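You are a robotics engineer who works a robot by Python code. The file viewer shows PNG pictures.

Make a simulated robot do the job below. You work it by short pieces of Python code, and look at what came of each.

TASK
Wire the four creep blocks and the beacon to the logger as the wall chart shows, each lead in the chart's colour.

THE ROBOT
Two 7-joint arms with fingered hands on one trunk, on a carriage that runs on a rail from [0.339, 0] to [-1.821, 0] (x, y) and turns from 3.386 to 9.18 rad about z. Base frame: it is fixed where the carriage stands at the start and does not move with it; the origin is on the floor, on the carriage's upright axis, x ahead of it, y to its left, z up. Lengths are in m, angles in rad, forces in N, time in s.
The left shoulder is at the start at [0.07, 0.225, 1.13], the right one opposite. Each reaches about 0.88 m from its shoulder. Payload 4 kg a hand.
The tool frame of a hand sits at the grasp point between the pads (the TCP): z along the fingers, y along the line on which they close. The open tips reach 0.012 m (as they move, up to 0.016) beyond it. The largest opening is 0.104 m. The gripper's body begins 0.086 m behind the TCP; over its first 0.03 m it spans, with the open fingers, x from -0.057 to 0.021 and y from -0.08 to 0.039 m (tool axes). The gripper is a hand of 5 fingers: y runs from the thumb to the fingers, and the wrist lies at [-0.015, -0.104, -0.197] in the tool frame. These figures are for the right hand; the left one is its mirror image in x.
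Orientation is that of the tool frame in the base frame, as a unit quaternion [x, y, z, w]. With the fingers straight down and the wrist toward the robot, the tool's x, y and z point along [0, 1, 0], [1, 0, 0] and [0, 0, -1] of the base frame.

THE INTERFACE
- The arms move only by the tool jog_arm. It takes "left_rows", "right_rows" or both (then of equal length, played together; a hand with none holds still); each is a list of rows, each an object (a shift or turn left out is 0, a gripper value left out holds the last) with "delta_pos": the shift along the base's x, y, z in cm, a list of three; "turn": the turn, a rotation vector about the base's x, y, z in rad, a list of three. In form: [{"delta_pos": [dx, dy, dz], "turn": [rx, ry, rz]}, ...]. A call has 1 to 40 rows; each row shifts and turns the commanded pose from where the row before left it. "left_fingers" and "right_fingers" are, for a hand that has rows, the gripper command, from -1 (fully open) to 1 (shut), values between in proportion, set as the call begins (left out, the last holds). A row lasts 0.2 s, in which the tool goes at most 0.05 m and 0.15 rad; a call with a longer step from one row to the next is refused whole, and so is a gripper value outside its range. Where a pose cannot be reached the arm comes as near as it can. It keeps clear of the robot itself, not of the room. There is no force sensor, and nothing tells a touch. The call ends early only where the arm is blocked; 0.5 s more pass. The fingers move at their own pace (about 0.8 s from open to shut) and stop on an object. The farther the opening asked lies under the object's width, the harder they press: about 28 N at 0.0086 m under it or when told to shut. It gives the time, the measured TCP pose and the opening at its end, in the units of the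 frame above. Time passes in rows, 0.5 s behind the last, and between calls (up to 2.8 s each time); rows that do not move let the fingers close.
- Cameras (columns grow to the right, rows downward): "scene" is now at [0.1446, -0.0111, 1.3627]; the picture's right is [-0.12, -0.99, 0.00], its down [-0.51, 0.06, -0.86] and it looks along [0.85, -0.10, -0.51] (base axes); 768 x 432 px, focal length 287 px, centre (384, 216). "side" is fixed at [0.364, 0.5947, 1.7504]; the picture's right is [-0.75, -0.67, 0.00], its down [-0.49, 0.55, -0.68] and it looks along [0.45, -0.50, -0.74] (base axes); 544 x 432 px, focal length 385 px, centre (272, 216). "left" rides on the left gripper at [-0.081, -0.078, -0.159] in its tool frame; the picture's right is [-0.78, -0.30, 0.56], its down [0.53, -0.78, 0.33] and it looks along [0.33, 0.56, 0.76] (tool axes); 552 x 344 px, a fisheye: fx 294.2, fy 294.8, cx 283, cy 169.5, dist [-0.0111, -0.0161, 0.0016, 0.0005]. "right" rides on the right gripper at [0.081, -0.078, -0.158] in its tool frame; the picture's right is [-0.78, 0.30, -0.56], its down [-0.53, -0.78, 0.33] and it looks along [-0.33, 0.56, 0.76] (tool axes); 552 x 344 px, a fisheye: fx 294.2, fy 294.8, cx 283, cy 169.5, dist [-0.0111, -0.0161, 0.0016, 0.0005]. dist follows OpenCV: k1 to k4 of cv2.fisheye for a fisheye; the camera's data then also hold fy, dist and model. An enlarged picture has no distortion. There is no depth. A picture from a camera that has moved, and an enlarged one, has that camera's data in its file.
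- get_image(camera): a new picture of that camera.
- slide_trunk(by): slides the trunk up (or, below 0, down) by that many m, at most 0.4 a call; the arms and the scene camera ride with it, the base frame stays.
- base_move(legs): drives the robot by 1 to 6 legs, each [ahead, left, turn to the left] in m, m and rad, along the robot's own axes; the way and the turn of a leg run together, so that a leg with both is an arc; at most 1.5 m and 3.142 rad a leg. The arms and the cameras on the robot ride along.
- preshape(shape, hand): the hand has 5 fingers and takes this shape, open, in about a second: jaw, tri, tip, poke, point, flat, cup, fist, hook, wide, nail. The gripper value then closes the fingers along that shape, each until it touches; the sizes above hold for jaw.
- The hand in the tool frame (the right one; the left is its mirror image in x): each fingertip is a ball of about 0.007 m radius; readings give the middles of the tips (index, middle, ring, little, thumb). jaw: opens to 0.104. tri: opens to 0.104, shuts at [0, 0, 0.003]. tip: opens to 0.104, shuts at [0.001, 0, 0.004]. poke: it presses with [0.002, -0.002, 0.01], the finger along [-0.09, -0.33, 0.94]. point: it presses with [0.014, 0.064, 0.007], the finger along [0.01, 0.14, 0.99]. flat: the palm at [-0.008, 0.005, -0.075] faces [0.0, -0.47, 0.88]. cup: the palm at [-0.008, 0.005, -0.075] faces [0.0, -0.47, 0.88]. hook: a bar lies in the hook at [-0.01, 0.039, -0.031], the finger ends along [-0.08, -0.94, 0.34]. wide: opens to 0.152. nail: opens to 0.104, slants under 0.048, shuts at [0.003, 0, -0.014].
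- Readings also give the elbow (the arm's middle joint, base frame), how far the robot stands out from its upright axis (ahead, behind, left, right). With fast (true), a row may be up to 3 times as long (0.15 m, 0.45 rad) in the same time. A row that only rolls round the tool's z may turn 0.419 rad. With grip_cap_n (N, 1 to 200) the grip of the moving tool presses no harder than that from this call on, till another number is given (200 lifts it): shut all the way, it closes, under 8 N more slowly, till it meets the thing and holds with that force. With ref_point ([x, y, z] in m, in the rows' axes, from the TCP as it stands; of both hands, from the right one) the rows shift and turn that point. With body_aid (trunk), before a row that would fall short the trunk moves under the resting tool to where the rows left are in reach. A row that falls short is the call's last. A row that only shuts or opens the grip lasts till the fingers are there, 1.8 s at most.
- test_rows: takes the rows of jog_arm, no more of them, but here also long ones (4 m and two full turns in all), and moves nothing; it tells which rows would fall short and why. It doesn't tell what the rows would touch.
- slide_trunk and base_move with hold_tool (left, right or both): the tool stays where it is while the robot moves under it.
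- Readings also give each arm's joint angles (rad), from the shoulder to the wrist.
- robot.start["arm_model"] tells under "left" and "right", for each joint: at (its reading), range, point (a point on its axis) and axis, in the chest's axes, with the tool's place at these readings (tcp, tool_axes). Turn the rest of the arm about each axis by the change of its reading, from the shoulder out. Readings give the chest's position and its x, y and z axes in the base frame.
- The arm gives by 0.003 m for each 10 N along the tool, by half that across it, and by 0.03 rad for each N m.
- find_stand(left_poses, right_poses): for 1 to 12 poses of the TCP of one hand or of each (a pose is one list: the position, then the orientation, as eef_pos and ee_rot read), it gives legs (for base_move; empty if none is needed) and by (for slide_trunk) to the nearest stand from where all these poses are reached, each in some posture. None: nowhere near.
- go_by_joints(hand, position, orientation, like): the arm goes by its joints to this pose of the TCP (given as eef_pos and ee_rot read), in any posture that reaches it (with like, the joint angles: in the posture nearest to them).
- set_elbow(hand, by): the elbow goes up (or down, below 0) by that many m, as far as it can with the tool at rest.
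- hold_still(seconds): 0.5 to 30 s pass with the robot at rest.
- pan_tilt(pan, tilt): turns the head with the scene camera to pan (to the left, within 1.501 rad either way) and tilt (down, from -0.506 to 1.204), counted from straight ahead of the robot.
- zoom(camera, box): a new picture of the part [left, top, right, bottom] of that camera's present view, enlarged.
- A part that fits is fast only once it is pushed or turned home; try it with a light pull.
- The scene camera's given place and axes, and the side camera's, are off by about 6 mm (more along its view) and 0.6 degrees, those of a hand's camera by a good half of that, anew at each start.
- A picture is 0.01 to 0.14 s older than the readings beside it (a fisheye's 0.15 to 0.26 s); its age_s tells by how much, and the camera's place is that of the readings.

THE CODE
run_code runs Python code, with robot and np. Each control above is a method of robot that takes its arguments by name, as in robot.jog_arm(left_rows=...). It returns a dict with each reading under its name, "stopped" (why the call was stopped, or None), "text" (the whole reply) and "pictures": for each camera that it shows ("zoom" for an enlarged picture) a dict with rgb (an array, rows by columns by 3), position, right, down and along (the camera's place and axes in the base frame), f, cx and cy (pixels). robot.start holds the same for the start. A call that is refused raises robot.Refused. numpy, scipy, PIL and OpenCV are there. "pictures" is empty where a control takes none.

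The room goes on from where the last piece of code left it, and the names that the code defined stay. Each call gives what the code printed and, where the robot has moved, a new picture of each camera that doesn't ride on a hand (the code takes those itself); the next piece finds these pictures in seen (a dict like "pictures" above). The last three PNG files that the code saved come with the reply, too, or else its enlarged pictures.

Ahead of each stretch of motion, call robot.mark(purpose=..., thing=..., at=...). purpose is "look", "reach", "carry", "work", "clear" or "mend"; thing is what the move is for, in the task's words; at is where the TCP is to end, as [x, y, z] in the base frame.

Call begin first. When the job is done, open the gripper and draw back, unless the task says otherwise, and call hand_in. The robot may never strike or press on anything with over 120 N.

Request:
begin()

```text
The code runs in /workdir/runs/start0.
t: 0.0
left_eef_pos: [0.4974, 0.2278, 1.0485]
left_ee_rot: [0.707, 0.707, 0.0, 0.0]
left_finger_gap: 0.1039
left_shape: jaw
left_fingertips: [[-0.0062, 0.0582, 0.0032], [0.0112, 0.0587, 0.0052], [0.0281, 0.0599, -0.0006], [0.0439, 0.0562, -0.0191], [-0.0003, -0.0585, 0.0023]]
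left_joint angles: [1.229, 0.918, -0.745, 2.169, 1.094, -1.822, 0.949]
left_elbow: [0.2792, 0.4885, 1.0733]
right_eef_pos: [0.5353, -0.2129, 0.9906]
right_ee_rot: [0.707, 0.707, 0.0, -0.001]
right_finger_gap: 0.1035
right_shape: jaw
right_fingertips: [[0.0068, 0.0583, 0.0027], [-0.0107, 0.0594, 0.0042], [-0.028, 0.059, 0.0004], [-0.0433, 0.0582, -0.0186], [0.0, -0.0589, 0.0025]]
right_joint angles: [1.206, 0.906, -0.934, 2.094, -2.169, 1.642, -2.171]
right_elbow: [0.2826, -0.4831, 1.0642]
trunk travel left (down, up): [-0.625, 0.315]
robot x, y, heading: [0.0006, 0.0, 0.001]
stands out: [0.611, 2.041, 0.565, 0.56]
chest position: [-0.0008, -0.0004, 1.1296]
chest axes: [[1.0, 0.0, 0.0], [0.0, 1.0, 0.0], [0.0, 0.0, 1.0]]
head pan, tilt: [-0.117, 0.534]
at 0 s; pictures: scene, side
```

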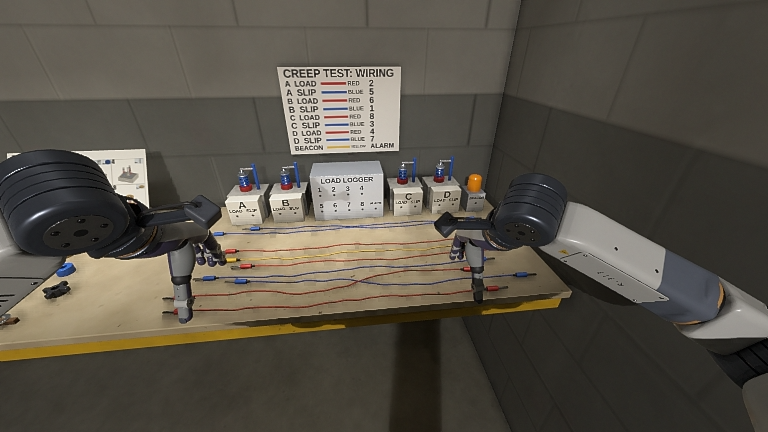

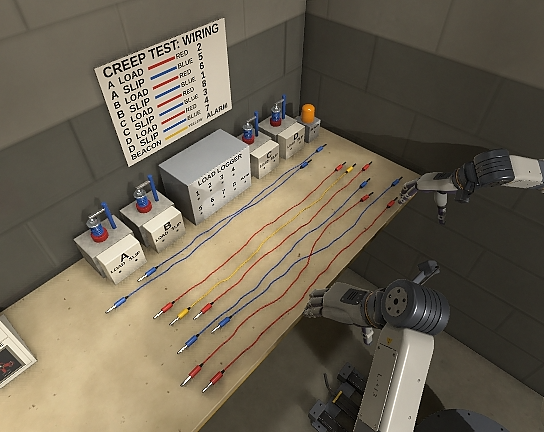

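```python
import json, os
print(robot.start.keys())
print(json.dumps(robot.start['arm_model'],indent=0)[:3000])
for k,v in robot.start['pictures'].items():
    print(k,{a:(b if a!='rgb' else b.shape) for a,b in v.items()})
from PIL import Image
def sv(p,name):
    Image.fromarray(np.asarray(p['rgb']).astype(np.uint8)).save(name)
z1=robot.zoom(camera='scene',box=[260,55,420,165])
print(z1.keys())
print({a:(b if a!='rgb' else b.shape) for a,b in z1['pictures']['zoom'].items()})
z2=robot.zoom(camera='scene',box=[210,145,360,240])
z3=robot.zoom(camera='scene',box=[350,145,500,240])
```

```text
dict_keys(['stopped', 'text', 't', 'left_eef_pos', 'left_ee_rot', 'left_finger_gap', 'left_shape', 'left_fingertips', 'left_joint angles', 'left_elbow', 'right_eef_pos', 'right_ee_rot', 'right_finger_gap', 'right_shape', 'right_fingertips', 'right_joint angles', 'right_elbow', 'trunk travel left (down, up)', 'robot x, y, heading', 'stands out', 'chest position', 'chest axes', 'head pan, tilt', 'pictures', 'arm_model'])
{
"left": {
"at": [
1.22819,
0.91874,
-0.74438,
2.17014,
1.09467,
-1.82212,
0.95016
],
"range": [
[
-1.15192,
2.96706
],
[
-0.40143,
2.56563
],
[
-2.56563,
2.56563
],
[
0.03491,
2.51327
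],
[
-2.86234,
2.86234
],
[
-2.00713,
2.00713
],
[
-3.00197,
3.00197
]
],
"point": [
[
0.07,
0.155,
0.0
],
[
0.07,
0.225,
0.0
],
[
0.1283,
0.3061,
-0.0208
],
[
0.2794,
0.487,
-0.0591
],
[
0.3281,
0.4148,
-0.0016
],
[
0.3935,
0.2434,
0.1154
],
[
0.4266,
0.2434,
0.0714
]
],
"axis": [
[
0.0,
-1.0,
0.0
],
[
0.336,
0.0,
0.9419
],
[
-0.5716,
-0.7948,
0.2039
],
[
0.3229,
-0.4463,
-0.8346
],
[
-0.3004,
0.7879,
-0.5376
],
[
-0.6496,
-0.5817,
-0.4895
],
[
-0.6018,
-0.0001,
0.7987
]
],
"slides": [
false,
false,
false,
false,
false,
false,
false
],
"tcp": [
0.4979,
0.2284,
-0.0819
],
"tool_axes": [
[
-0.0003,
1.0,
0.0
],
[
1.0,
0.0003,
0.0
],
[
0.0,
0.0,
-1.0
]
]
},
"right": {
"at": [
1.20585,
0.9067,
-0.93305,
2.09509,
-2.16944,
1.64218,
-2.17136
],
"range": [
[
-1.15192,
2.96706
],
[
-0.40143,
2.56563
],
[
-2.56563,
2.56563
],
[
0.03491,
2.51327
],
[
-2.86234,
2.86234
],
[
-2.00713,
2.00713
],
[
-3.00197,
3.00197
]
],
"point": [
[
0.07,
-0.155,
0.0
],
[
0.07,
-0.225,
0.0
],
[
0.1287,
-0.3053,
-0.0224
],
[
0.2818,
-0.4828,
-0.0682
],
[
0.3415,
-0.4072,
-0.0281
],
[
0.4302,
-0.2282,
0.058
],
[
0.4633,
-0.2282,
0.0141
]
],
"axis": [
[
0.0,
-1.0,
0.0
],
[
-0.3569,
0.0,
-0.9341
],
[
0.5758,
-0.7875,
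-0.22
],
[
-0.1511,
-0.367,
0.9179
],
[
0.4073,
0.8229,
0.3961
],
[
-0.6589,
0.5651,
-0.4965
],
[
0.6018,
-0.0001,
-0.7987
]
],
"slides": [
false,
false,
false,
false,
false,
false,
false
],
"tcp": [
0.5346,
-0.2132,
-0.1392
],
"tool_axes": [
[
0.0,
1.0,
0.0
],
[
1.0,
0.0,
0.0
],
[
0.0,
0.0,
-1.0
]
]
}
}
scene {'position': array([ 0.1446, -0.0111,  1.3627]), 'right': array([-0.1162, -0.9932,  0.    ]), 'down': array([-0.5061,  0.0592, -0.8605]), 'along': array([ 0.8546, -0.1   , -0.5095]), 'f': 286.6, 'cx': 384.0, 'cy': 216.0, 'age_s': 0.101, 'rgb': (432, 768, 3)}
right {'position': array([ 0.4555, -0.1318,  1.1482]), 'right': array([ 0.2963, -0.7759,  0.5569]), 'down': array([-0.7766, -0.5351, -0.3325]), 'along': array([ 0.556 , -0.334 , -0.7612]), 'f': 294.2, 'cx': 283.0, 'cy': 169.5, 'fy': 294.8, 'dist': array([-0.0111, -0.0161,  0.0016,  0.0005]), 'model': 'fisheye', 'age_s': 0.214, 'rgb': (344, 552, 3)}
left {'position': array([0.4203, 0.1482, 1.2066]), 'right': array([-0.2959, -0.7763, -0.5565]), 'down': array([-0.777 ,  0.5346, -0.3326]), 'along': array([ 0.5556,  0.3339, -0.7614]), 'f': 294.2, 'cx': 283.0, 'cy': 169.5, 'fy': 294.8, 'dist': array([-0.0111, -0.0161,  0.0016,  0.0005]), 'model': 'fisheye', 'age_s': 0.177, 'rgb': (344, 552, 3)}
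side {'position': array([0.364 , 0.5947, 1.7504]), 'right': array([-0.7467, -0.6652,  0.    ]), 'down': array([-0.4901,  0.5502, -0.676 ]), 'along': array([ 0.4497, -0.5048, -0.7369]), 'f': 385.0, 'cx': 272.0, 'cy': 216.0, 'age_s': 0.068, 'rgb': (432, 544, 3)}
dict_keys(['stopped', 'text', '3.93 times; it has an f, cx and cy of its own', 'pictures'])
{'position': array([ 0.1446, -0.0111,  1.3627]), 'right': array([-0.1162, -0.9932,  0.    ]), 'down': array([-0.5061,  0.0592, -0.8605]), 'along': array([ 0.8546, -0.1   , -0.5095]), 'f': 1125.5, 'cx': 556.8, 'cy': 632.3, 'age_s': 0.101, 'rgb': (432, 768, 3)}
at 0 s; pictures: 002_zoom.png, 003_zoom.png, 004_zoom.png
```

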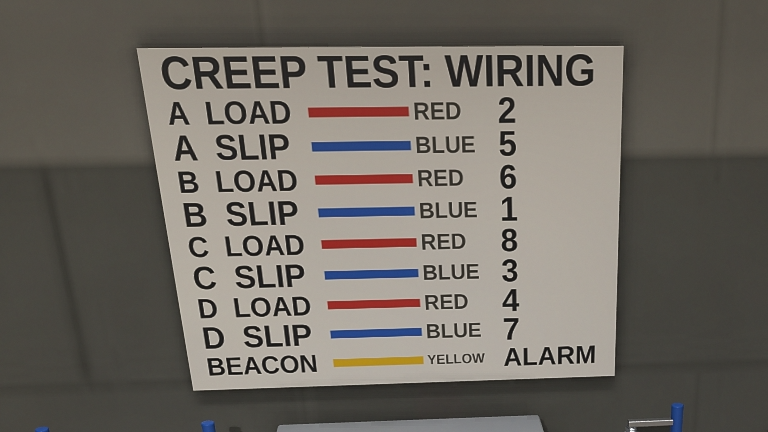

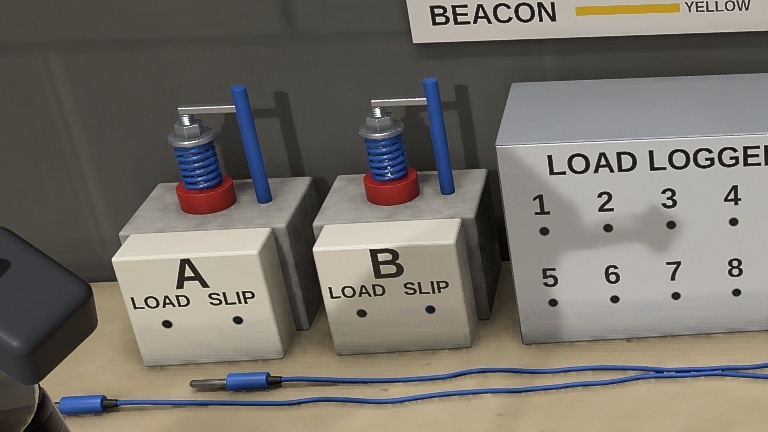

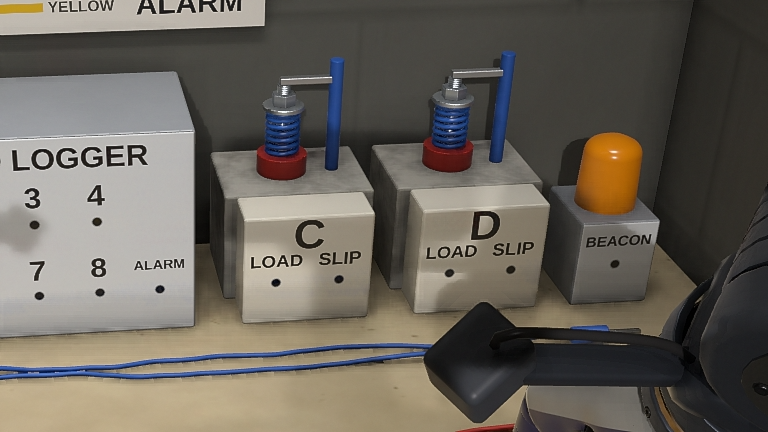

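```python
S={}
S['sc1']=z2['pictures']['zoom'];S['sc2']=z3['pictures']['zoom']
S['sd1']=robot.zoom(camera='side',box=[90,255,260,400])['pictures']['zoom']
S['sd2']=robot.zoom(camera='side',box=[280,120,430,240])['pictures']['zoom']
S['sd3']=robot.zoom(camera='side',box=[60,90,350,330])['pictures']['zoom']
```

```text
at 0 s; pictures: 005_zoom.png, 006_zoom.png, 007_zoom.png
```

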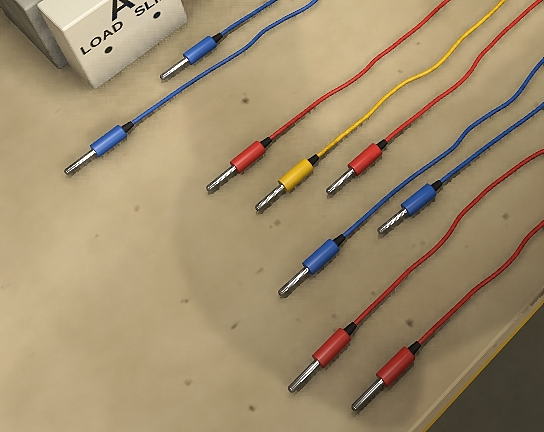

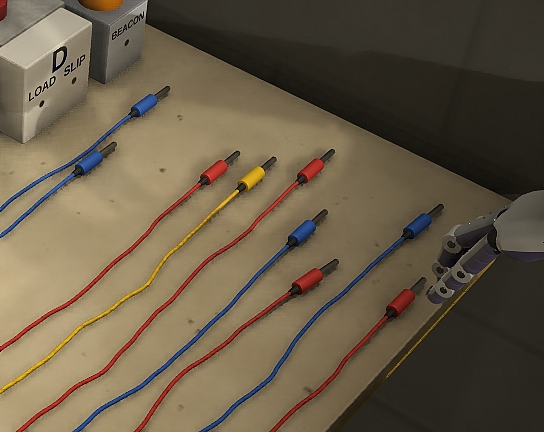

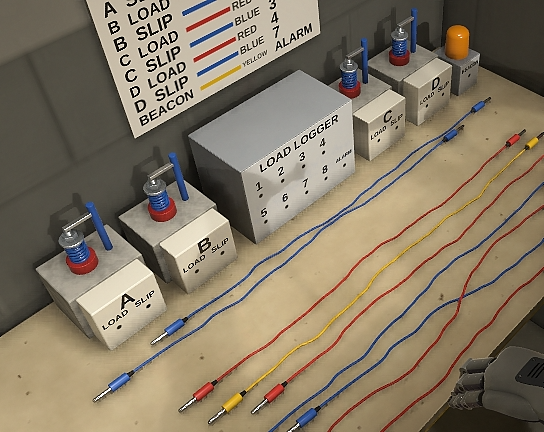

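```python
import cv2
for c in ['left','right']:
    p=robot.get_image(camera=c)['pictures'][c]
    S[c+'0']=p
    Image.fromarray(cv2.resize(p['rgb'],None,fx=2,fy=2,interpolation=cv2.INTER_CUBIC)).save(c+'.png')
p=robot.get_image(camera='scene')['pictures']['scene']
Image.fromarray(cv2.resize(p['rgb'][140:360,130:600],None,fx=3,fy=3,interpolation=cv2.INTER_CUBIC)).save('sc.png')
```

```text
at 0 s; pictures: left.png, right.png, sc.png
```

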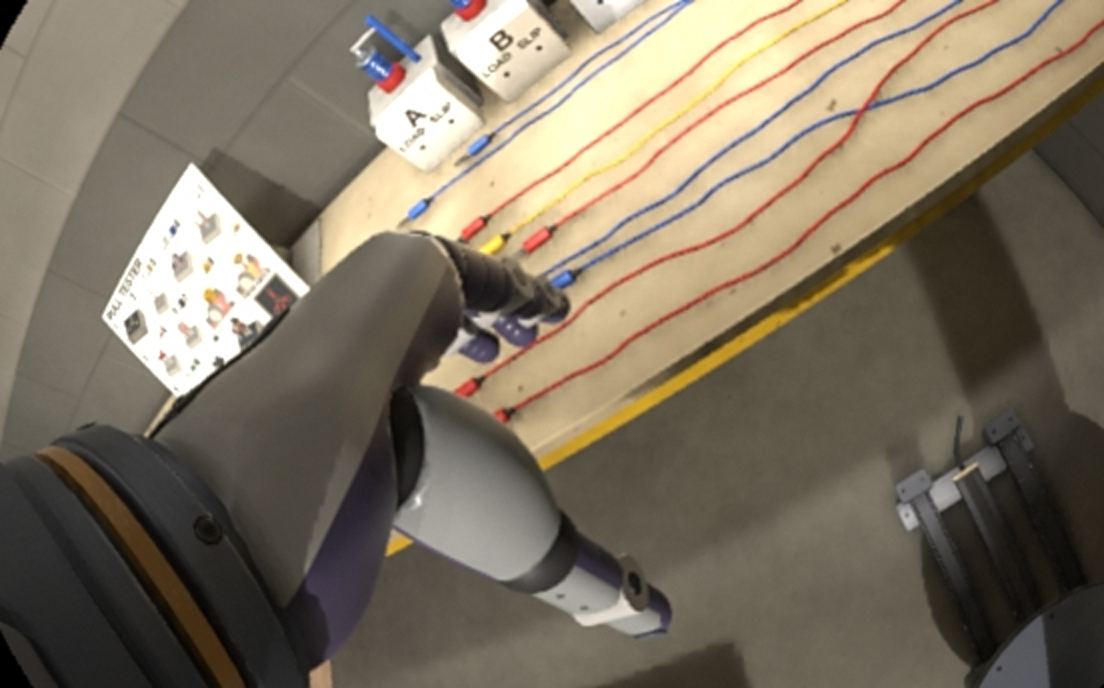

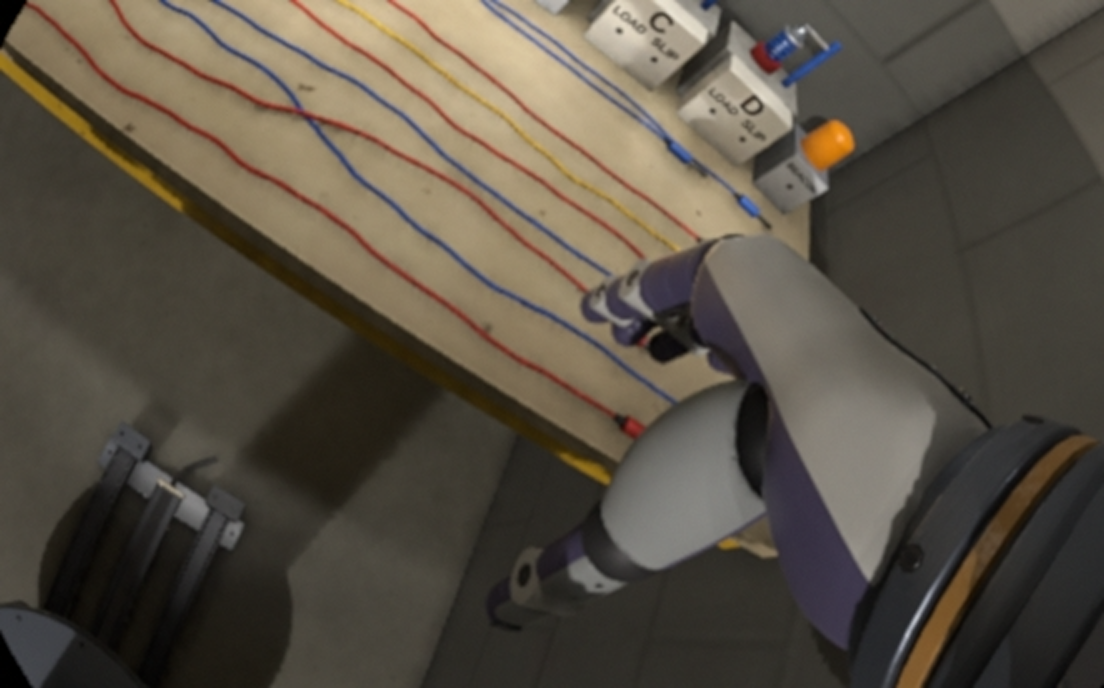

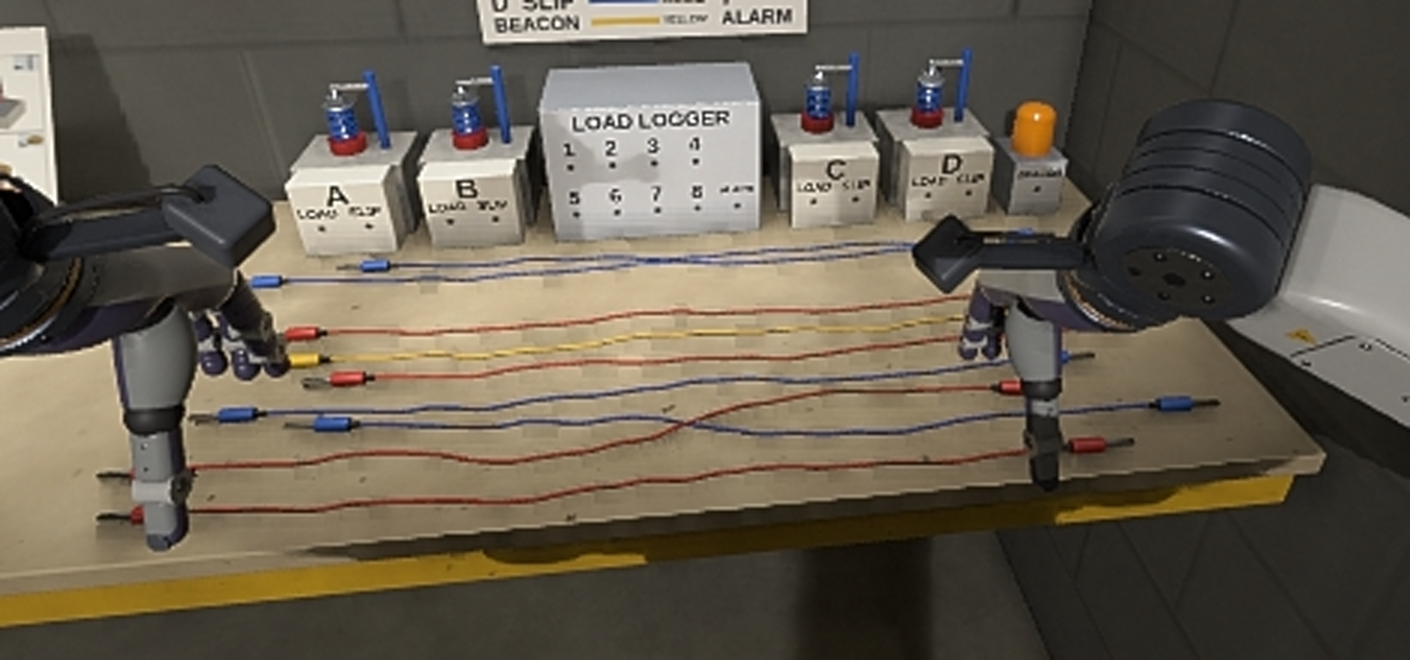

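```python
from scipy.spatial.transform import Rotation as Rot
from scipy.optimize import least_squares
np.set_printoptions(precision=4,suppress=True,linewidth=160)
def camR(p):
    M=np.array([p['right'],p['down'],p['along']],float)
    U,_,Vt=np.linalg.svd(M); return U@Vt
def proj(p,X):
    X=np.atleast_2d(X); c=(X-np.array(p['position']))@camR(p).T
    if p.get('model')=='fisheye':
        r=np.hypot(c[:,0],c[:,1]); th=np.arctan2(r,c[:,2]); k=p['dist']
        td=th*(1+k[0]*th**2+k[1]*th**4+k[2]*th**6+k[3]*th**8)
        s=td/np.maximum(r,1e-9)
        return np.stack([p['f']*c[:,0]*s+p['cx'],p['fy']*c[:,1]*s+p['cy']],1)
    return np.stack([p['f']*c[:,0]/c[:,2]+p['cx'],p['f']*c[:,1]/c[:,2]+p['cy']],1)
def ray(p,uv):
    u,v=uv
    if p.get('model')=='fisheye':
        x=(u-p['cx'])/p['f'];y=(v-p['cy'])/p['fy'];td=np.hypot(x,y);th=td;k=p['dist']
        for i in range(20): th=td/(1+k[0]*th**2+k[1]*th**4+k[2]*th**6+k[3]*th**8)
        d=np.array([x/td*np.sin(th),y/td*np.sin(th),np.cos(th)])
    else:
        d=np.array([(u-p['cx'])/p['f'],(v-p['cy'])/p['f'],1])
    d=camR(p).T@d
    return np.array(p['position'],float),d/np.linalg.norm(d)
def tri(obs):
    A=np.zeros((3,3));b=np.zeros(3);rs=[]
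    for p,uv in obs:
        o,d=ray(p,uv);M=np.eye(3)-np.outer(d,d);A+=M;b+=M@o;rs.append((o,M))
    X=np.linalg.solve(A,b)
    return X,np.array([np.linalg.norm(M@(X-o)) for o,M in rs])
def onplane(p,uv,ax,val):
    o,d=ray(p,uv);return o+d*(val-o[ax])/d[ax]
for n,a,b in [('AL',(S['sc1'],(167,324)),(S['sd3'],(119,327))),('AS',(S['sc1'],(238,320)),(S['sd3'],(147,306))),('1',(S['sc1'],(544,231)),(S['sd3'],(261,196))),('5',(S['sc1'],(553,303)),(S['sd3'],(266,221))),('ALARM',(S['sc2'],(159,289)),(S['sd3'],(343,169))),('DS',(S['sc2'],(511,270)),(S['sd3'],(441,91))),('BEAC',(S['sc2'],(614,264)),(S['sd3'],(470,75))),
  ('blueL',(S['sc1'],(248,381)),(S['sd1'],(200,50))),('logger corner',(S['sc1'],(522,344)),(S['sd3'],(256,244)))]:
    print(n,*tri([a,b]))
```

```text
AL [1.1058 0.4167 0.8281] [0.0024 0.0024]
AS [1.1083 0.3626 0.8267] [0.0025 0.0025]
1 [1.1034 0.1097 0.8953] [0.0025 0.0025]
5 [1.1041 0.1093 0.8292] [0.0035 0.0035]
ALARM [ 1.1043 -0.0901  0.8254] [0.0008 0.0008]
DS [ 1.1136 -0.4045  0.8257] [0.0064 0.0064]
BEAC [ 1.0996 -0.4904  0.8317] [0.0042 0.0042]
blueL [1.0631 0.3498 0.796 ] [0.0025 0.0025]
logger corner [1.1052 0.1393 0.7907] [0.0034 0.0034]
at 0 s; pictures: none, as the robot has not moved
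```

```python
SZ={'scene':(768,432),'side':(544,432),'left':(552,344),'right':(552,344)}
def full(c): return robot.get_image(camera=c)['pictures'][c]
def zoom_at(c,X,k=6,base=None):
    b=base if base is not None else full(c)
    W,H=SZ[c];u,v=proj(b,X)[0];w,h=W/k,H/k
    if not(0<u<W and 0<v<H): return None
    l=min(max(u-w/2,0),W-w);t=min(max(v-h/2,0),H-h)
    return robot.zoom(camera=c,box=[float(l),float(t),float(l+w),float(t+h)])['pictures']['zoom']
sock0={}
for n,p,uv in [('AL','sc1',(167,324)),('AS','sc1',(238,320)),('BL','sc1',(361,313)),('BS','sc1',(430,309)),('1','sc1',(544,231)),('2','sc1',(608,228)),('3','sc1',(671,225)),('4','sc1',(733,222)),('5','sc1',(553,303)),('6','sc1',(614,299)),('7','sc1',(676,296)),('8','sc1',(736,292)),('AM','sc2',(159,289)),('CL','sc2',(276,283)),('CS','sc2',(339,279)),('DL','sc2',(449,273)),('DS','sc2',(511,270)),('BE','sc2',(614,264))]:
    sock0[n]=onplane(S[p],uv,0,1.104); print(n,sock0[n])
def sheet(ims,name,cols=3,scale=1):
    h=max(i.shape[0] for i in ims);w=max(i.shape[1] for i in ims);rows=(len(ims)+cols-1)//cols
    o=np.zeros((rows*h,cols*w,3),np.uint8)
    for k,i in enumerate(ims): o[k//cols*h:k//cols*h+i.shape[0],k%cols*w:k%cols*w+i.shape[1]]=i
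    if scale!=1:o=cv2.resize(o,None,fx=scale,fy=scale,interpolation=cv2.INTER_AREA if scale<1 else cv2.INTER_CUBIC)
    Image.fromarray(o).save(name)
B0={c:full(c) for c in SZ}
zs=[zoom_at('left',sock0['AS'],base=B0['left']),zoom_at('left',[1.06,0.35,0.797],base=B0['left']),zoom_at('right',sock0['DS'],base=B0['right']),zoom_at('side',[0.74,0.38,0.797],base=B0['side'])]
for z in zs: print({a:(b if a!='rgb' else b.shape) for a,b in z.items()})
sheet([z['rgb'] for z in zs],'a.png',2)
```

```text
AL [1.104  0.4179 0.8269]
AS [1.104  0.3628 0.8269]
BL [1.104  0.2661 0.8269]
BS [1.104 0.211 0.827]
1 [1.104  0.1114 0.8927]
2 [1.104  0.0606 0.8924]
3 [1.104  0.01   0.8922]
4 [ 1.104  -0.0403  0.892 ]
5 [1.104  0.1115 0.8261]
6 [1.104  0.0614 0.8266]
7 [1.104  0.01   0.8261]
8 [ 1.104  -0.0402  0.8266]
AM [ 1.104  -0.0905  0.8263]
CL [ 1.104  -0.1907  0.8256]
CS [ 1.104  -0.2454  0.826 ]
DL [ 1.104  -0.3422  0.8258]
DS [ 1.104  -0.3975  0.8253]
BE [ 1.104  -0.4906  0.8254]
{'position': array([0.4203, 0.1482, 1.2066]), 'right': array([-0.2959, -0.7763, -0.5565]), 'down': array([-0.777 ,  0.5346, -0.3326]), 'along': array([ 0.5556,  0.3339, -0.7614]), 'f': 1525.8, 'cx': 619.9, 'cy': 892.0, 'age_s': 0.177, 'rgb': (552, 552, 3)}
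{'position': array([0.4203, 0.1482, 1.2066]), 'right': array([-0.2959, -0.7763, -0.5565]), 'down': array([-0.777 ,  0.5346, -0.3326]), 'along': array([ 0.5556,  0.3339, -0.7614]), 'f': 1591.2, 'cx': 546.7, 'cy': 839.3, 'age_s': 0.177, 'rgb': (552, 552, 3)}
{'position': array([ 0.4555, -0.1318,  1.1482]), 'right': array([ 0.2963, -0.7759,  0.5569]), 'down': array([-0.7766, -0.5351, -0.3325]), 'along': array([ 0.556 , -0.334 , -0.7612]), 'f': 1439.8, 'cx': -200.7, 'cy': 821.3, 'age_s': 0.214, 'rgb': (552, 552, 3)}
{'position': array([0.364 , 0.5947, 1.7504]), 'right': array([-0.7467, -0.6652,  0.    ]), 'down': array([-0.4901,  0.5502, -0.676 ]), 'along': array([ 0.4497, -0.5048, -0.7369]), 'f': 2310.2, 'cx': 597.2, 'cy': -590.4, 'age_s': 0.068, 'rgb': (432, 544, 3)}
at 0 s; pictures: a.png
```

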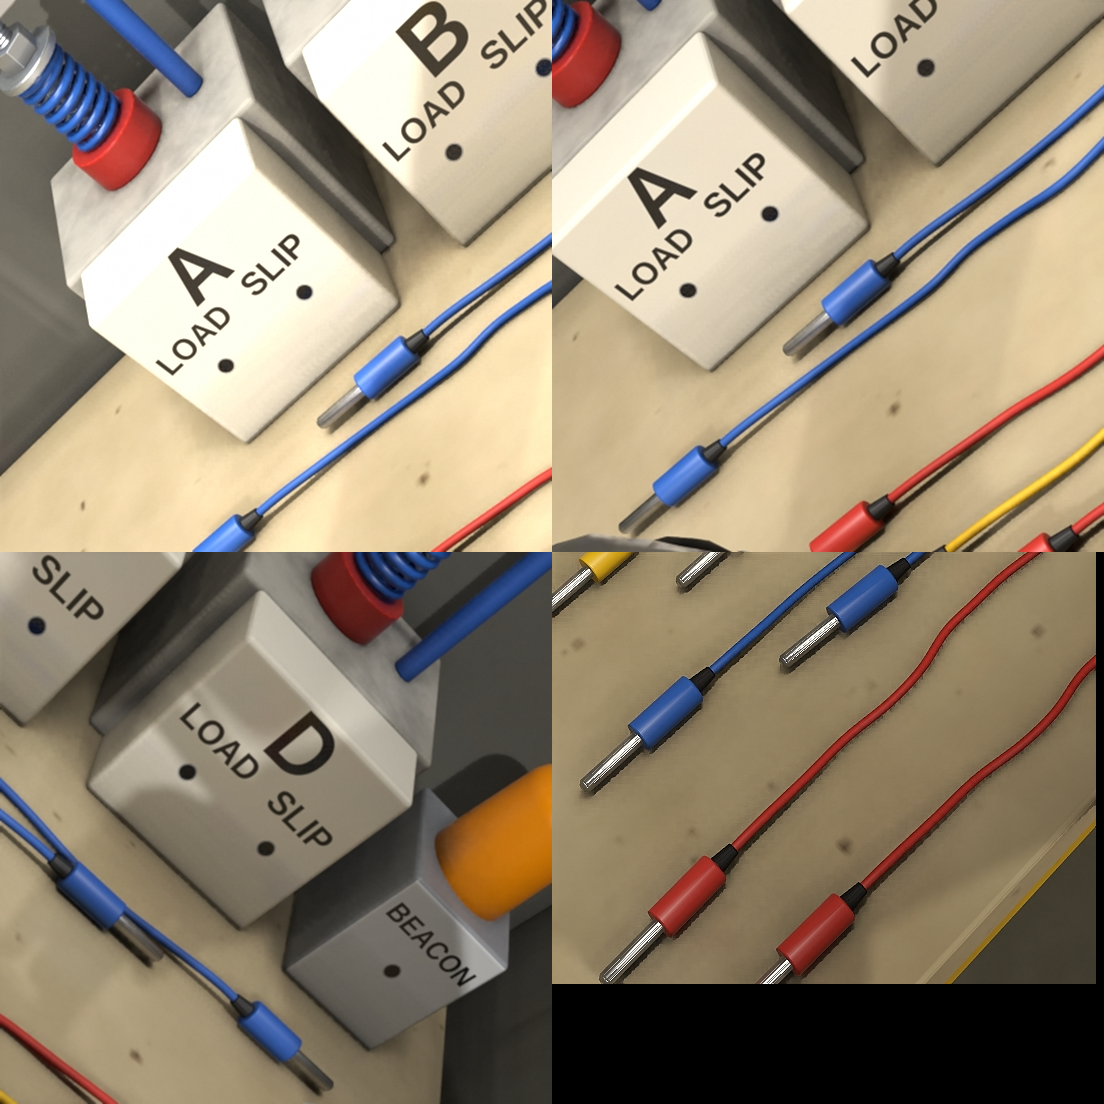

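```python
from scipy import ndimage as ndi
def find_hole(z,X,rad=0.0045,search=0.02):
    g=z['rgb'].astype(float).mean(2)
    u,v=proj(z,X)[0]; d=np.linalg.norm(np.array(X)-z['position']); r=rad*z['f']/d; s=search*z['f']/d
    ring=np.array([np.array(X)+rad*np.array([0,np.cos(a),np.sin(a)]) for a in np.linspace(0,2*np.pi,24,endpoint=False)])
    pr=proj(z,ring)-[u,v]; area=cv2.contourArea(pr.astype(np.float32))
    bg=cv2.medianBlur(g.astype(np.uint8),int(min(r*5,120))//2*2+1).astype(float)
    m=g<bg*0.62
    lab,n=ndi.label(m); best=None
    for i,sl in enumerate(ndi.find_objects(lab),1):
        mm=ndi.binary_fill_holes(lab[sl]==i); a=mm.sum()
        if a<0.45*area or a>1.8*area: continue
        yy,xx=np.nonzero(mm); yy=yy+sl[0].start;xx=xx+sl[1].start
        c=np.array([xx.mean(),yy.mean()])
        C=np.cov(np.stack([xx,yy])); fill=a/(4*np.pi*np.sqrt(max(np.linalg.det(C),1e-9)))
        if fill<0.95: continue
        dist=np.linalg.norm(c-[u,v])
        if dist<s and (best is None or dist<best[0]): best=(dist,c+0.5,np.sqrt(a/area)*rad)
    return best
OBS=[] # (cam, name, picture-meta, uv)
def meta(z): return {k:v for k,v in z.items() if k!='rgb'}
th=[]
for c in SZ:
    for n,X in sock0.items():
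        z=zoom_at(c,X,base=B0[c])
        if z is None: continue
        b=find_hole(z,X)
        if b is None: print(c,n,'none'); continue
        OBS.append((c,n,meta(z),b[1])); print(c,n,b[1],round(b[0],1),round(b[2]*2000,2))
        u,v=b[1].astype(int); im=np.pad(z['rgb'],((30,30),(30,30),(0,0)))[v:v+60,u:u+60]; th.append(im)
sheet(th,'a.png',12,1.5)
```

```text
scene AL [384.2328 216.5086] 0.3 7.81
scene AS [383.8482 216.1964] 0.6 7.73
scene BL [385.2798 216.7661] 0.6 7.73
scene BS [384.6495 217.0514] 0.3 7.72
scene 1 [384.4483 216.5172] 0.1 7.78
scene 2 [383.9    216.4636] 0.4 7.63
scene 3 [384.455  215.8694] 0.5 7.72
scene 4 [385.2685 216.0278] 0.7 7.67
scene 5 [384.   215.95] 0.7 7.57
scene 6 [385.0455 216.8131] 0.7 7.59
scene 7 [384.102  215.9388] 0.7 7.6
scene 8 [384.9271 216.9167] 0.6 7.57
scene AM [385.3469 216.7857] 0.8 7.71
scene CL [384.2812 215.9375] 0.9 7.74
scene CS [384.067  216.8814] 0.4 7.83
scene DL [384.6264 216.3046] 0.4 7.52
scene DS [383.9255 215.5957] 1.0 7.87
scene BE [385.1444 216.3222] 0.9 7.8
side AL [271.9559 205.9412] 10.4 7.71
side AS [272.0238 206.2857] 10.0 7.71
side BL [274.0676 205.8423] 10.7 7.71
side BS [274.0524 206.4524] 10.1 7.76
side 1 [274.599  205.8168] 10.7 7.63
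side 2 [274.5938 206.0104] 10.8 7.68
side 3 [275.0484 205.9409] 11.1 7.79
side 4 [275.8218 205.4425] 11.8 7.77
side 5 [274.1989 205.4892] 11.0 7.77
side 6 [275.1548 206.0357] 10.9 7.61
side 7 [274.8537 205.9756] 10.7 7.75
side 8 [275.2237 206.6316] 10.4 7.67
side AM [276.3028 206.0352] 11.4 7.63
side CL [275.7609 205.8478] 11.0 7.95
side CS [276.0079 206.7857] 10.5 7.82
side DL [276.6636 205.8455] 11.2 7.68
side DS [276.1842 206.5526] 10.8 8.04
side BE [277.44 205.6 ] 11.7 7.89
left AL [305.4341 291.4461] 8.9 7.8
left AS [304.3895 292.3368] 9.1 7.9
left BL [300.4321 292.7986] 12.1 7.9
left BS [295.3739 265.084 ] 13.1 7.91
left 5 [286.8333  98.2955] 14.9 7.75
right CL [280.9169 206.8153] 13.0 7.86
right CS [270.2214 303.1718] 12.5 7.85
right DL [268.0459 300.3261] 14.2 7.68
right DS [266.0288 296.7199] 13.7 7.84
right BE [264.5    296.3523] 15.5 7.69
at 0 s; pictures: a.png
```

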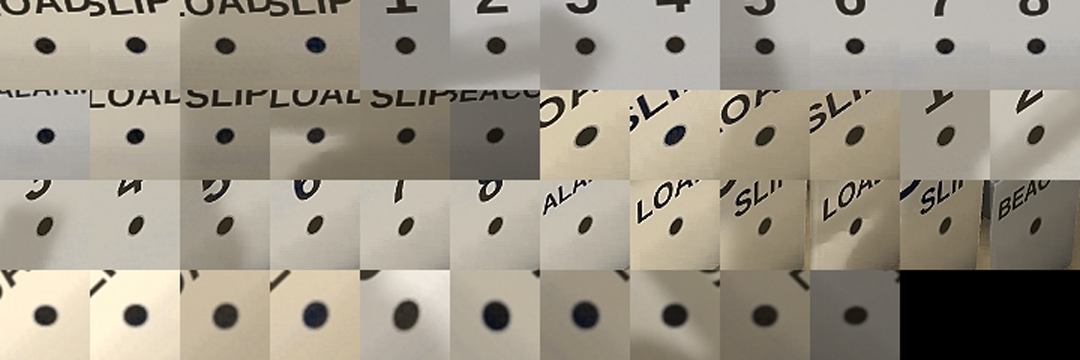

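```python
pl0={}
for n,uv in dict(B1=(200,50),B2=(109,140),R1=(248,156),Y=(296,175),R2=(366,158),B3=(321,256),B4=(420,199),R3=(332,346),R4=(396,366)).items(): pl0['L'+n]=onplane(S['sd1'],uv,2,0.797)
for n,uv in dict(B1=(145,104),B2=(90,163),R1=(214,172),Y=(251,179),R2=(311,170),B3=(302,232),R3=(307,281),B4=(417,226),R4=(401,302)).items(): pl0['R'+n]=onplane(S['sd2'],uv,2,0.797)
for n,X in pl0.items(): print(n,X)
zs=[zoom_at('side',[1.05,0.05,0.79],base=B0['side']),zoom_at('side',[1.05,-0.35,0.79],base=B0['side']),zoom_at('scene',[1.05,0.0,0.79],base=B0['scene']),zoom_at('side',[0.79,-0.02,0.79],base=B0['side'])]
sheet([z['rgb'] for z in zs],'a.png',2)
```

```text
LB1 [1.0648 0.3483 0.797 ]
LB2 [1.0453 0.4661 0.797 ]
LR1 [0.9347 0.3899 0.797 ]
LY [0.8864 0.3728 0.797 ]
LR2 [0.8515 0.3186 0.797 ]
LB3 [0.8096 0.4082 0.797 ]
LB4 [0.7844 0.3138 0.797 ]
LR3 [0.743  0.4527 0.797 ]
LR4 [0.6918 0.4287 0.797 ]
RB1 [ 1.0456 -0.4574  0.797 ]
RB2 [ 1.0282 -0.3374  0.797 ]
RR1 [ 0.9215 -0.4129  0.797 ]
RY [ 0.886  -0.4294  0.797 ]
RR2 [ 0.8468 -0.4837  0.797 ]
RB3 [ 0.8015 -0.3953  0.797 ]
RR3 [ 0.7596 -0.3388  0.797 ]
RB4 [ 0.7193 -0.4805  0.797 ]
RR4 [ 0.6766 -0.3744  0.797 ]
at 0 s; pictures: a.png
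```

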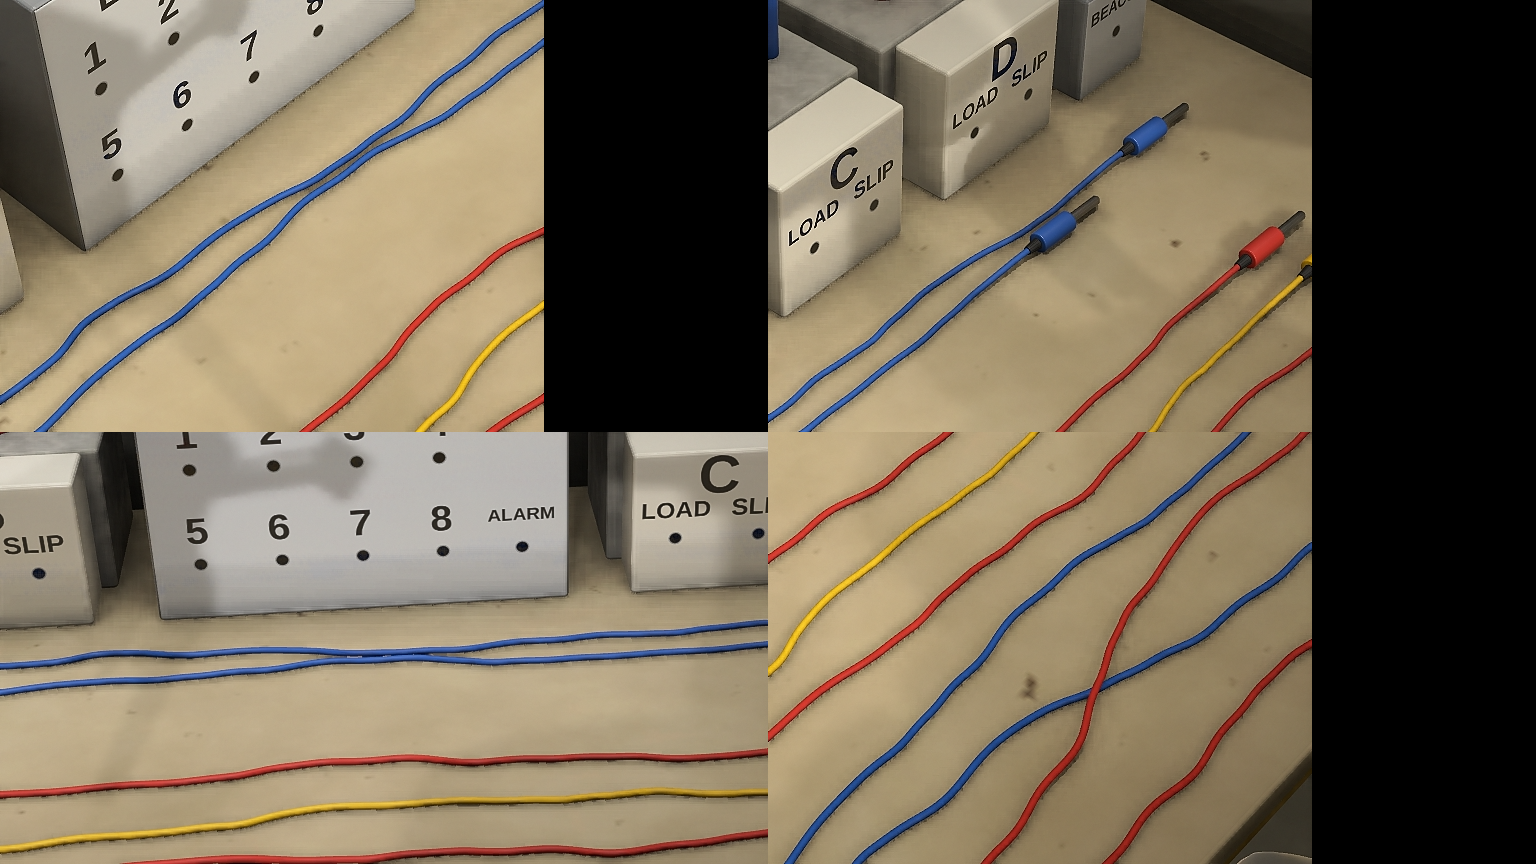

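```python
def cmask(rgb,col):
    h=cv2.cvtColor(np.ascontiguousarray(rgb).astype(np.uint8),cv2.COLOR_RGB2HSV).astype(int)
    H,Sa,V=h[...,0],h[...,1],h[...,2]
    if col=='B': return (H>98)&(H<122)&(Sa>85)&(V>35)
    if col=='R': return ((H<8)|(H>172))&(Sa>110)&(V>35)
    if col=='Y': return (H>17)&(H<32)&(Sa>150)&(V>60)
def find_body(z,X,col,search=0.02):
    d=np.linalg.norm(np.array(X)-z['position']);k=z['f']/d
    m=ndi.binary_fill_holes(cv2.morphologyEx(cmask(z['rgb'],col).astype(np.uint8),cv2.MORPH_CLOSE,np.ones((3,3),np.uint8)))
    r=int(0.008*k)//2*2+1
    o=cv2.morphologyEx(m.astype(np.uint8),cv2.MORPH_OPEN,cv2.getStructuringElement(cv2.MORPH_ELLIPSE,(r,r)))
    o=cv2.dilate(o,np.ones((3,3),np.uint8))&m
    lab,n=ndi.label(o);uv=proj(z,X)[0];best=None
    for i in range(1,n+1):
        yy,xx=np.nonzero(lab==i);c=np.array([xx.mean(),yy.mean()])+0.5;dist=np.linalg.norm(c-uv)
        if dist<search*k and (best is None or dist<best[0]): best=(dist,c,len(xx)/k/k*1e6,lab==i)
    return best
POBS=[];th=[]
for c in SZ:
    for n,X in pl0.items():
        z=zoom_at(c,X,base=B0[c])
        if z is None: continue
        b=find_body(z,X,n[1])
        if b is None: continue
        POBS.append((c,n,meta(z),b[1],b[2])); print(len(th),c,n,b[1],round(b[0],1),round(b[2]))
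        im=z['rgb'].copy(); e=b[3]^ndi.binary_erosion(b[3]); im[e]=(0,255,0)
        u,v=b[1].astype(int); im=np.pad(im,((70,70),(70,70),(0,0)))[v:v+140,u:u+140].copy(); cv2.putText(im,str(len(th)),(2,14),0,0.5,(255,255,255),1); th.append(im)
sheet(th,'a.png',10,1)
```

```text
0 scene LB1 [377.3722 222.9232] 9.7 528
1 scene LB2 [375.6976 223.3441] 11.0 616
2 scene LR1 [375.8812 222.8617] 10.4 615
3 scene LY [380.8372 220.5198] 5.6 539
4 scene LR2 [373.7986 221.8433] 11.7 591
5 scene LB3 [374.7237 220.7143] 10.5 642
6 scene LB4 [373.2828 219.1228] 11.2 567
7 scene RB3 [399.8753 219.4008] 16.2 113
8 scene RR3 [366.5437 220.6293] 17.8 312
9 scene RB4 [381.1336 217.5931] 3.4 481
10 scene RR4 [377.4561 218.4132] 6.8 533
11 side LB1 [273.1988 215.2764] 1.5 491
12 side LB2 [271.8758 217.247 ] 1.3 560
13 side LR1 [273.1148 216.3819] 1.3 513
14 side LY [273.083  215.2383] 1.5 512
15 side LR2 [271.7502 217.9354] 1.7 479
16 side LB3 [273.1684 216.5282] 1.3 509
17 side LB4 [271.2946 216.368 ] 0.9 461
18 side LR3 [272.4669 219.1558] 3.0 578
19 side LR4 [272.1702 216.7961] 0.6 569
20 side RB1 [273.4306 216.5694] 1.7 369
21 side RB2 [272.8333 213.8356] 2.2 362
22 side RR1 [274.8921 214.4978] 3.3 382
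23 side RY [276.0242 213.4612] 4.7 389
24 side RR2 [274.2295 215.089 ] 2.6 379
25 side RB3 [275.107 215.14 ] 3.4 355
26 side RR3 [276.0411 214.2016] 4.2 398
27 side RB4 [276.7241 212.9368] 5.4 357
28 side RR4 [274.5831 214.3971] 3.1 386
29 left LB1 [301.2684 301.6437] 14.3 500
30 left LB2 [301.9632 299.9166] 13.3 471
31 left LR1 [296.7974 298.8407] 15.4 461
32 left LY [298.808  290.2949] 15.0 372
33 left LR2 [285.942  297.5743] 16.3 444
34 left LB4 [294.8219 283.5634] 18.5 247
35 left LR3 [300.1961 280.2591] 16.8 318
36 left LR4 [308.822  260.5099] 25.8 80
37 right RB1 [251.9055 292.4261] 2.8 508
38 right RB2 [258.7325 295.0259] 3.0 512
39 right RR4 [254.8096 260.2763] 14.4 219
at 0 s; pictures: a.png
```

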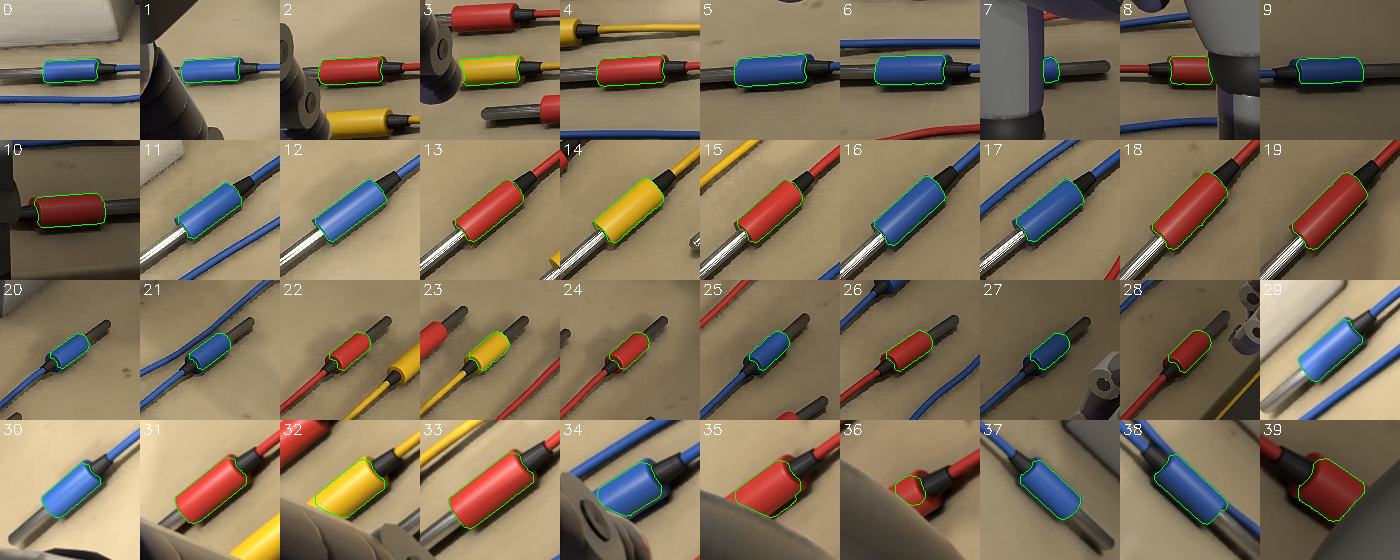

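```python
CAL={c:np.zeros(6) for c in SZ}
def corr(p,d):
    q=dict(p);R=camR(p);q['position']=np.array(p['position'])+R.T@d[:3];R2=Rot.from_rotvec(d[3:]).as_matrix()@R
    q['right'],q['down'],q['along']=R2;return q
good=[i for i in range(len(POBS)) if i not in (3,7,8,32,34,35,36,39,38)]
snames=list(sock0);pnames=list(pl0)
def unpack(x):
    cal={c:x[6*i:6*i+6] for i,c in enumerate(SZ)};o=24
    so={n:x[o+3*i:o+3*i+3] for i,n in enumerate(snames)};o+=3*len(snames)
    pl={n:x[o+3*i:o+3*i+3] for i,n in enumerate(pnames)};o+=3*len(pnames)
    return cal,so,pl,x[o:]
def res(x):
    cal,so,pl,g=unpack(x);r=[]
    for c,n,z,uv in OBS: r+=list((proj(corr(z,cal[c]),so[n])[0]-uv)/0.5)
    for i in good:
        c,n,z,uv,_=POBS[i]; r+=list((proj(corr(z,cal[c]),pl[n])[0]-uv)/1.5)
    for c in SZ:
        s=1 if c in('scene','side') else 0.55
        r+=list(cal[c][:3]/(np.array([0.004,0.004,0.007])*s))+list(cal[c][3:]/(0.007*s))
    for n in snames:
        r.append((so[n][0]-g[0]-g[1]*so[n][1])/0.0005)
        r.append((so[n][2]-(g[3] if n in '1234' else g[2]))/0.0002)
    for n in pnames: r.append((pl[n][2]-g[4])/0.0003)
    return np.array(r)
x0=np.concatenate([np.zeros(24)]+[sock0[n] for n in snames]+[pl0[n] for n in pnames]+[[1.104,0,0.826,0.892,0.797]])
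sol=least_squares(res,x0,x_scale=0.001)
CAL,SO,PL,g=unpack(sol.x)
print(sol.cost,len(sol.fun),g)
cov=np.linalg.inv(sol.jac.T@sol.jac);print('sd',np.sqrt(np.diag(cov))[-5:])
for c in CAL: print(c,CAL[c])
for n in SO: print(n,SO[n])
for n in PL: print(n,PL[n])
```

```text
7.732329615135746 232 [1.1017 0.0033 0.8293 0.8953 0.7981]
sd [0.0053 0.0031 0.0039 0.0035 0.004 ]
scene [ 0.0022  0.0039 -0.0039 -0.0051 -0.0013 -0.0009]
side [ 0.0008  0.0005  0.0007  0.0017 -0.001  -0.    ]
left [-0.0011 -0.0013  0.0008 -0.0012  0.0031  0.0028]
right [-0.0003 -0.     -0.0011 -0.0002  0.0042 -0.0044]
AL [1.1031 0.415  0.8293]
AS [1.1029 0.3602 0.8293]
BL [1.1026 0.2626 0.8293]
BS [1.1023 0.2077 0.8293]
1 [1.102  0.108  0.8953]
2 [1.1018 0.0573 0.8953]
3 [1.1016 0.0065 0.8953]
4 [ 1.1014 -0.0442  0.8953]
5 [1.102  0.1081 0.8293]
6 [1.1019 0.0575 0.8293]
7 [1.1017 0.0067 0.8293]
8 [ 1.1015 -0.044   0.8293]
AM [ 1.1013 -0.0947  0.8293]
CL [ 1.1011 -0.1941  0.8293]
CS [ 1.1008 -0.2487  0.8293]
DL [ 1.1006 -0.346   0.8293]
DS [ 1.1003 -0.4005  0.8293]
BE [ 1.1001 -0.4947  0.8293]
LB1 [1.0593 0.3483 0.7981]
LB2 [1.0398 0.4666 0.7981]
LR1 [0.9295 0.3904 0.7981]
LY [0.8825 0.3726 0.7981]
LR2 [0.8471 0.3202 0.7981]
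LB3 [0.8054 0.4086 0.7981]
LB4 [0.7809 0.3152 0.7982]
LR3 [0.7387 0.4536 0.7981]
LR4 [0.6885 0.4291 0.7981]
RB1 [ 1.0381 -0.453   0.7981]
RB2 [ 1.0237 -0.3359  0.7981]
RR1 [ 0.9159 -0.4116  0.7981]
RY [ 0.8808 -0.4295  0.7981]
RR2 [ 0.8417 -0.4817  0.7981]
RB3 [ 0.7963 -0.3941  0.7981]
RR3 [ 0.7545 -0.3382  0.7981]
RB4 [ 0.7151 -0.4813  0.7981]
RR4 [ 0.6725 -0.3736  0.7981]
at 0 s; pictures: none, as the robot has not moved
```

```python
def C(p,c): return corr(p,CAL[c])
def rectify(z,o,ex,ey,w,h,ppm=8000):
    us=(np.arange(int(w*ppm))+0.5)/ppm-w/2; vs=(np.arange(int(h*ppm))+0.5)/ppm-h/2
    U,V=np.meshgrid(us,vs);X=np.array(o)+U[...,None]*np.array(ex)+V[...,None]*np.array(ey)
    uv=proj(z,X.reshape(-1,3)).reshape(U.shape+(2,))-0.5
    return cv2.remap(z['rgb'],uv[...,0].astype(np.float32),uv[...,1].astype(np.float32),cv2.INTER_CUBIC)
ims=[]
for c,n in [('left','LB1'),('left','LB2'),('side','LR4'),('scene','RR4'),('right','RB1'),('scene','LB4')]:
    z=C(zoom_at(c,PL[n],base=B0[c]),c)
    v=PL[n]-z['position'];ex=np.array([0,1.,0]) if n[0]=='L' else np.array([0,-1.,0]);ey=np.cross(v,ex);ey/=np.linalg.norm(ey)
    im=rectify(z,PL[n],ex,ey,0.1,0.035,8000)
    for k in range(-5,6): cv2.line(im,(400+80*k,0),(400+80*k,30),(0,255,0),1)
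    for k in range(-3,4): cv2.line(im,(0,140+40*k),(25,140+40*k),(0,255,0),1)
    ims.append(im)
sheet(ims,'a.png',2)
sc=C(B0['scene'],'scene');sd=C(B0['side'],'side')
zt=0.7905
print('front edge',onplane(sc,(570,292),2,zt),onplane(sc,(200,331),2,zt),onplane(sd,(185,431),2,zt))
print('logger top',onplane(C(S['sc1'],'scene'),(497,145),0,1.102),onplane(C(S['sc2'],'scene'),(194,131),0,1.102))
print('block face top',onplane(C(S['sc1'],'scene'),(112,262),0,1.102),onplane(C(S['sc1'],'scene'),(258,253),0,1.102),onplane(C(S['sc2'],'scene'),(658,226),0,1.102))
print('post',tri([(C(S['sc1'],'scene'),(239,87)),(C(S['sd3'],'side'),(91,203))]))
print('beacon top',tri([(C(S['sc2'],'scene'),(612,138)),(C(S['sd3'],'side'),(458,28))]))
print('wall corner',tri([(sc,(503,150)),(sd,(303,75))]), onplane(sc,(497,208),2,zt))
```

```text
front edge [ 0.6427 -0.5805  0.7905] [0.6295 0.3628 0.7905] [0.6584 0.554  0.7905]
logger top [1.102  0.1357 0.9712] [ 1.102  -0.1239  0.9704]
block face top [1.102  0.4414 0.8881] [1.102  0.3313 0.8893] [ 1.102  -0.5285  0.8633]
post (array([1.1978, 0.3473, 0.9934]), array([0.001, 0.001]))
beacon top (array([ 1.1403, -0.492 ,  0.9325]), array([0.0016, 0.0016]))
wall corner (array([ 1.2898, -0.6583,  0.9639]), array([0.0195, 0.0195])) [ 1.1175 -0.5997  0.7905]
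at 0 s; pictures: a.png
```

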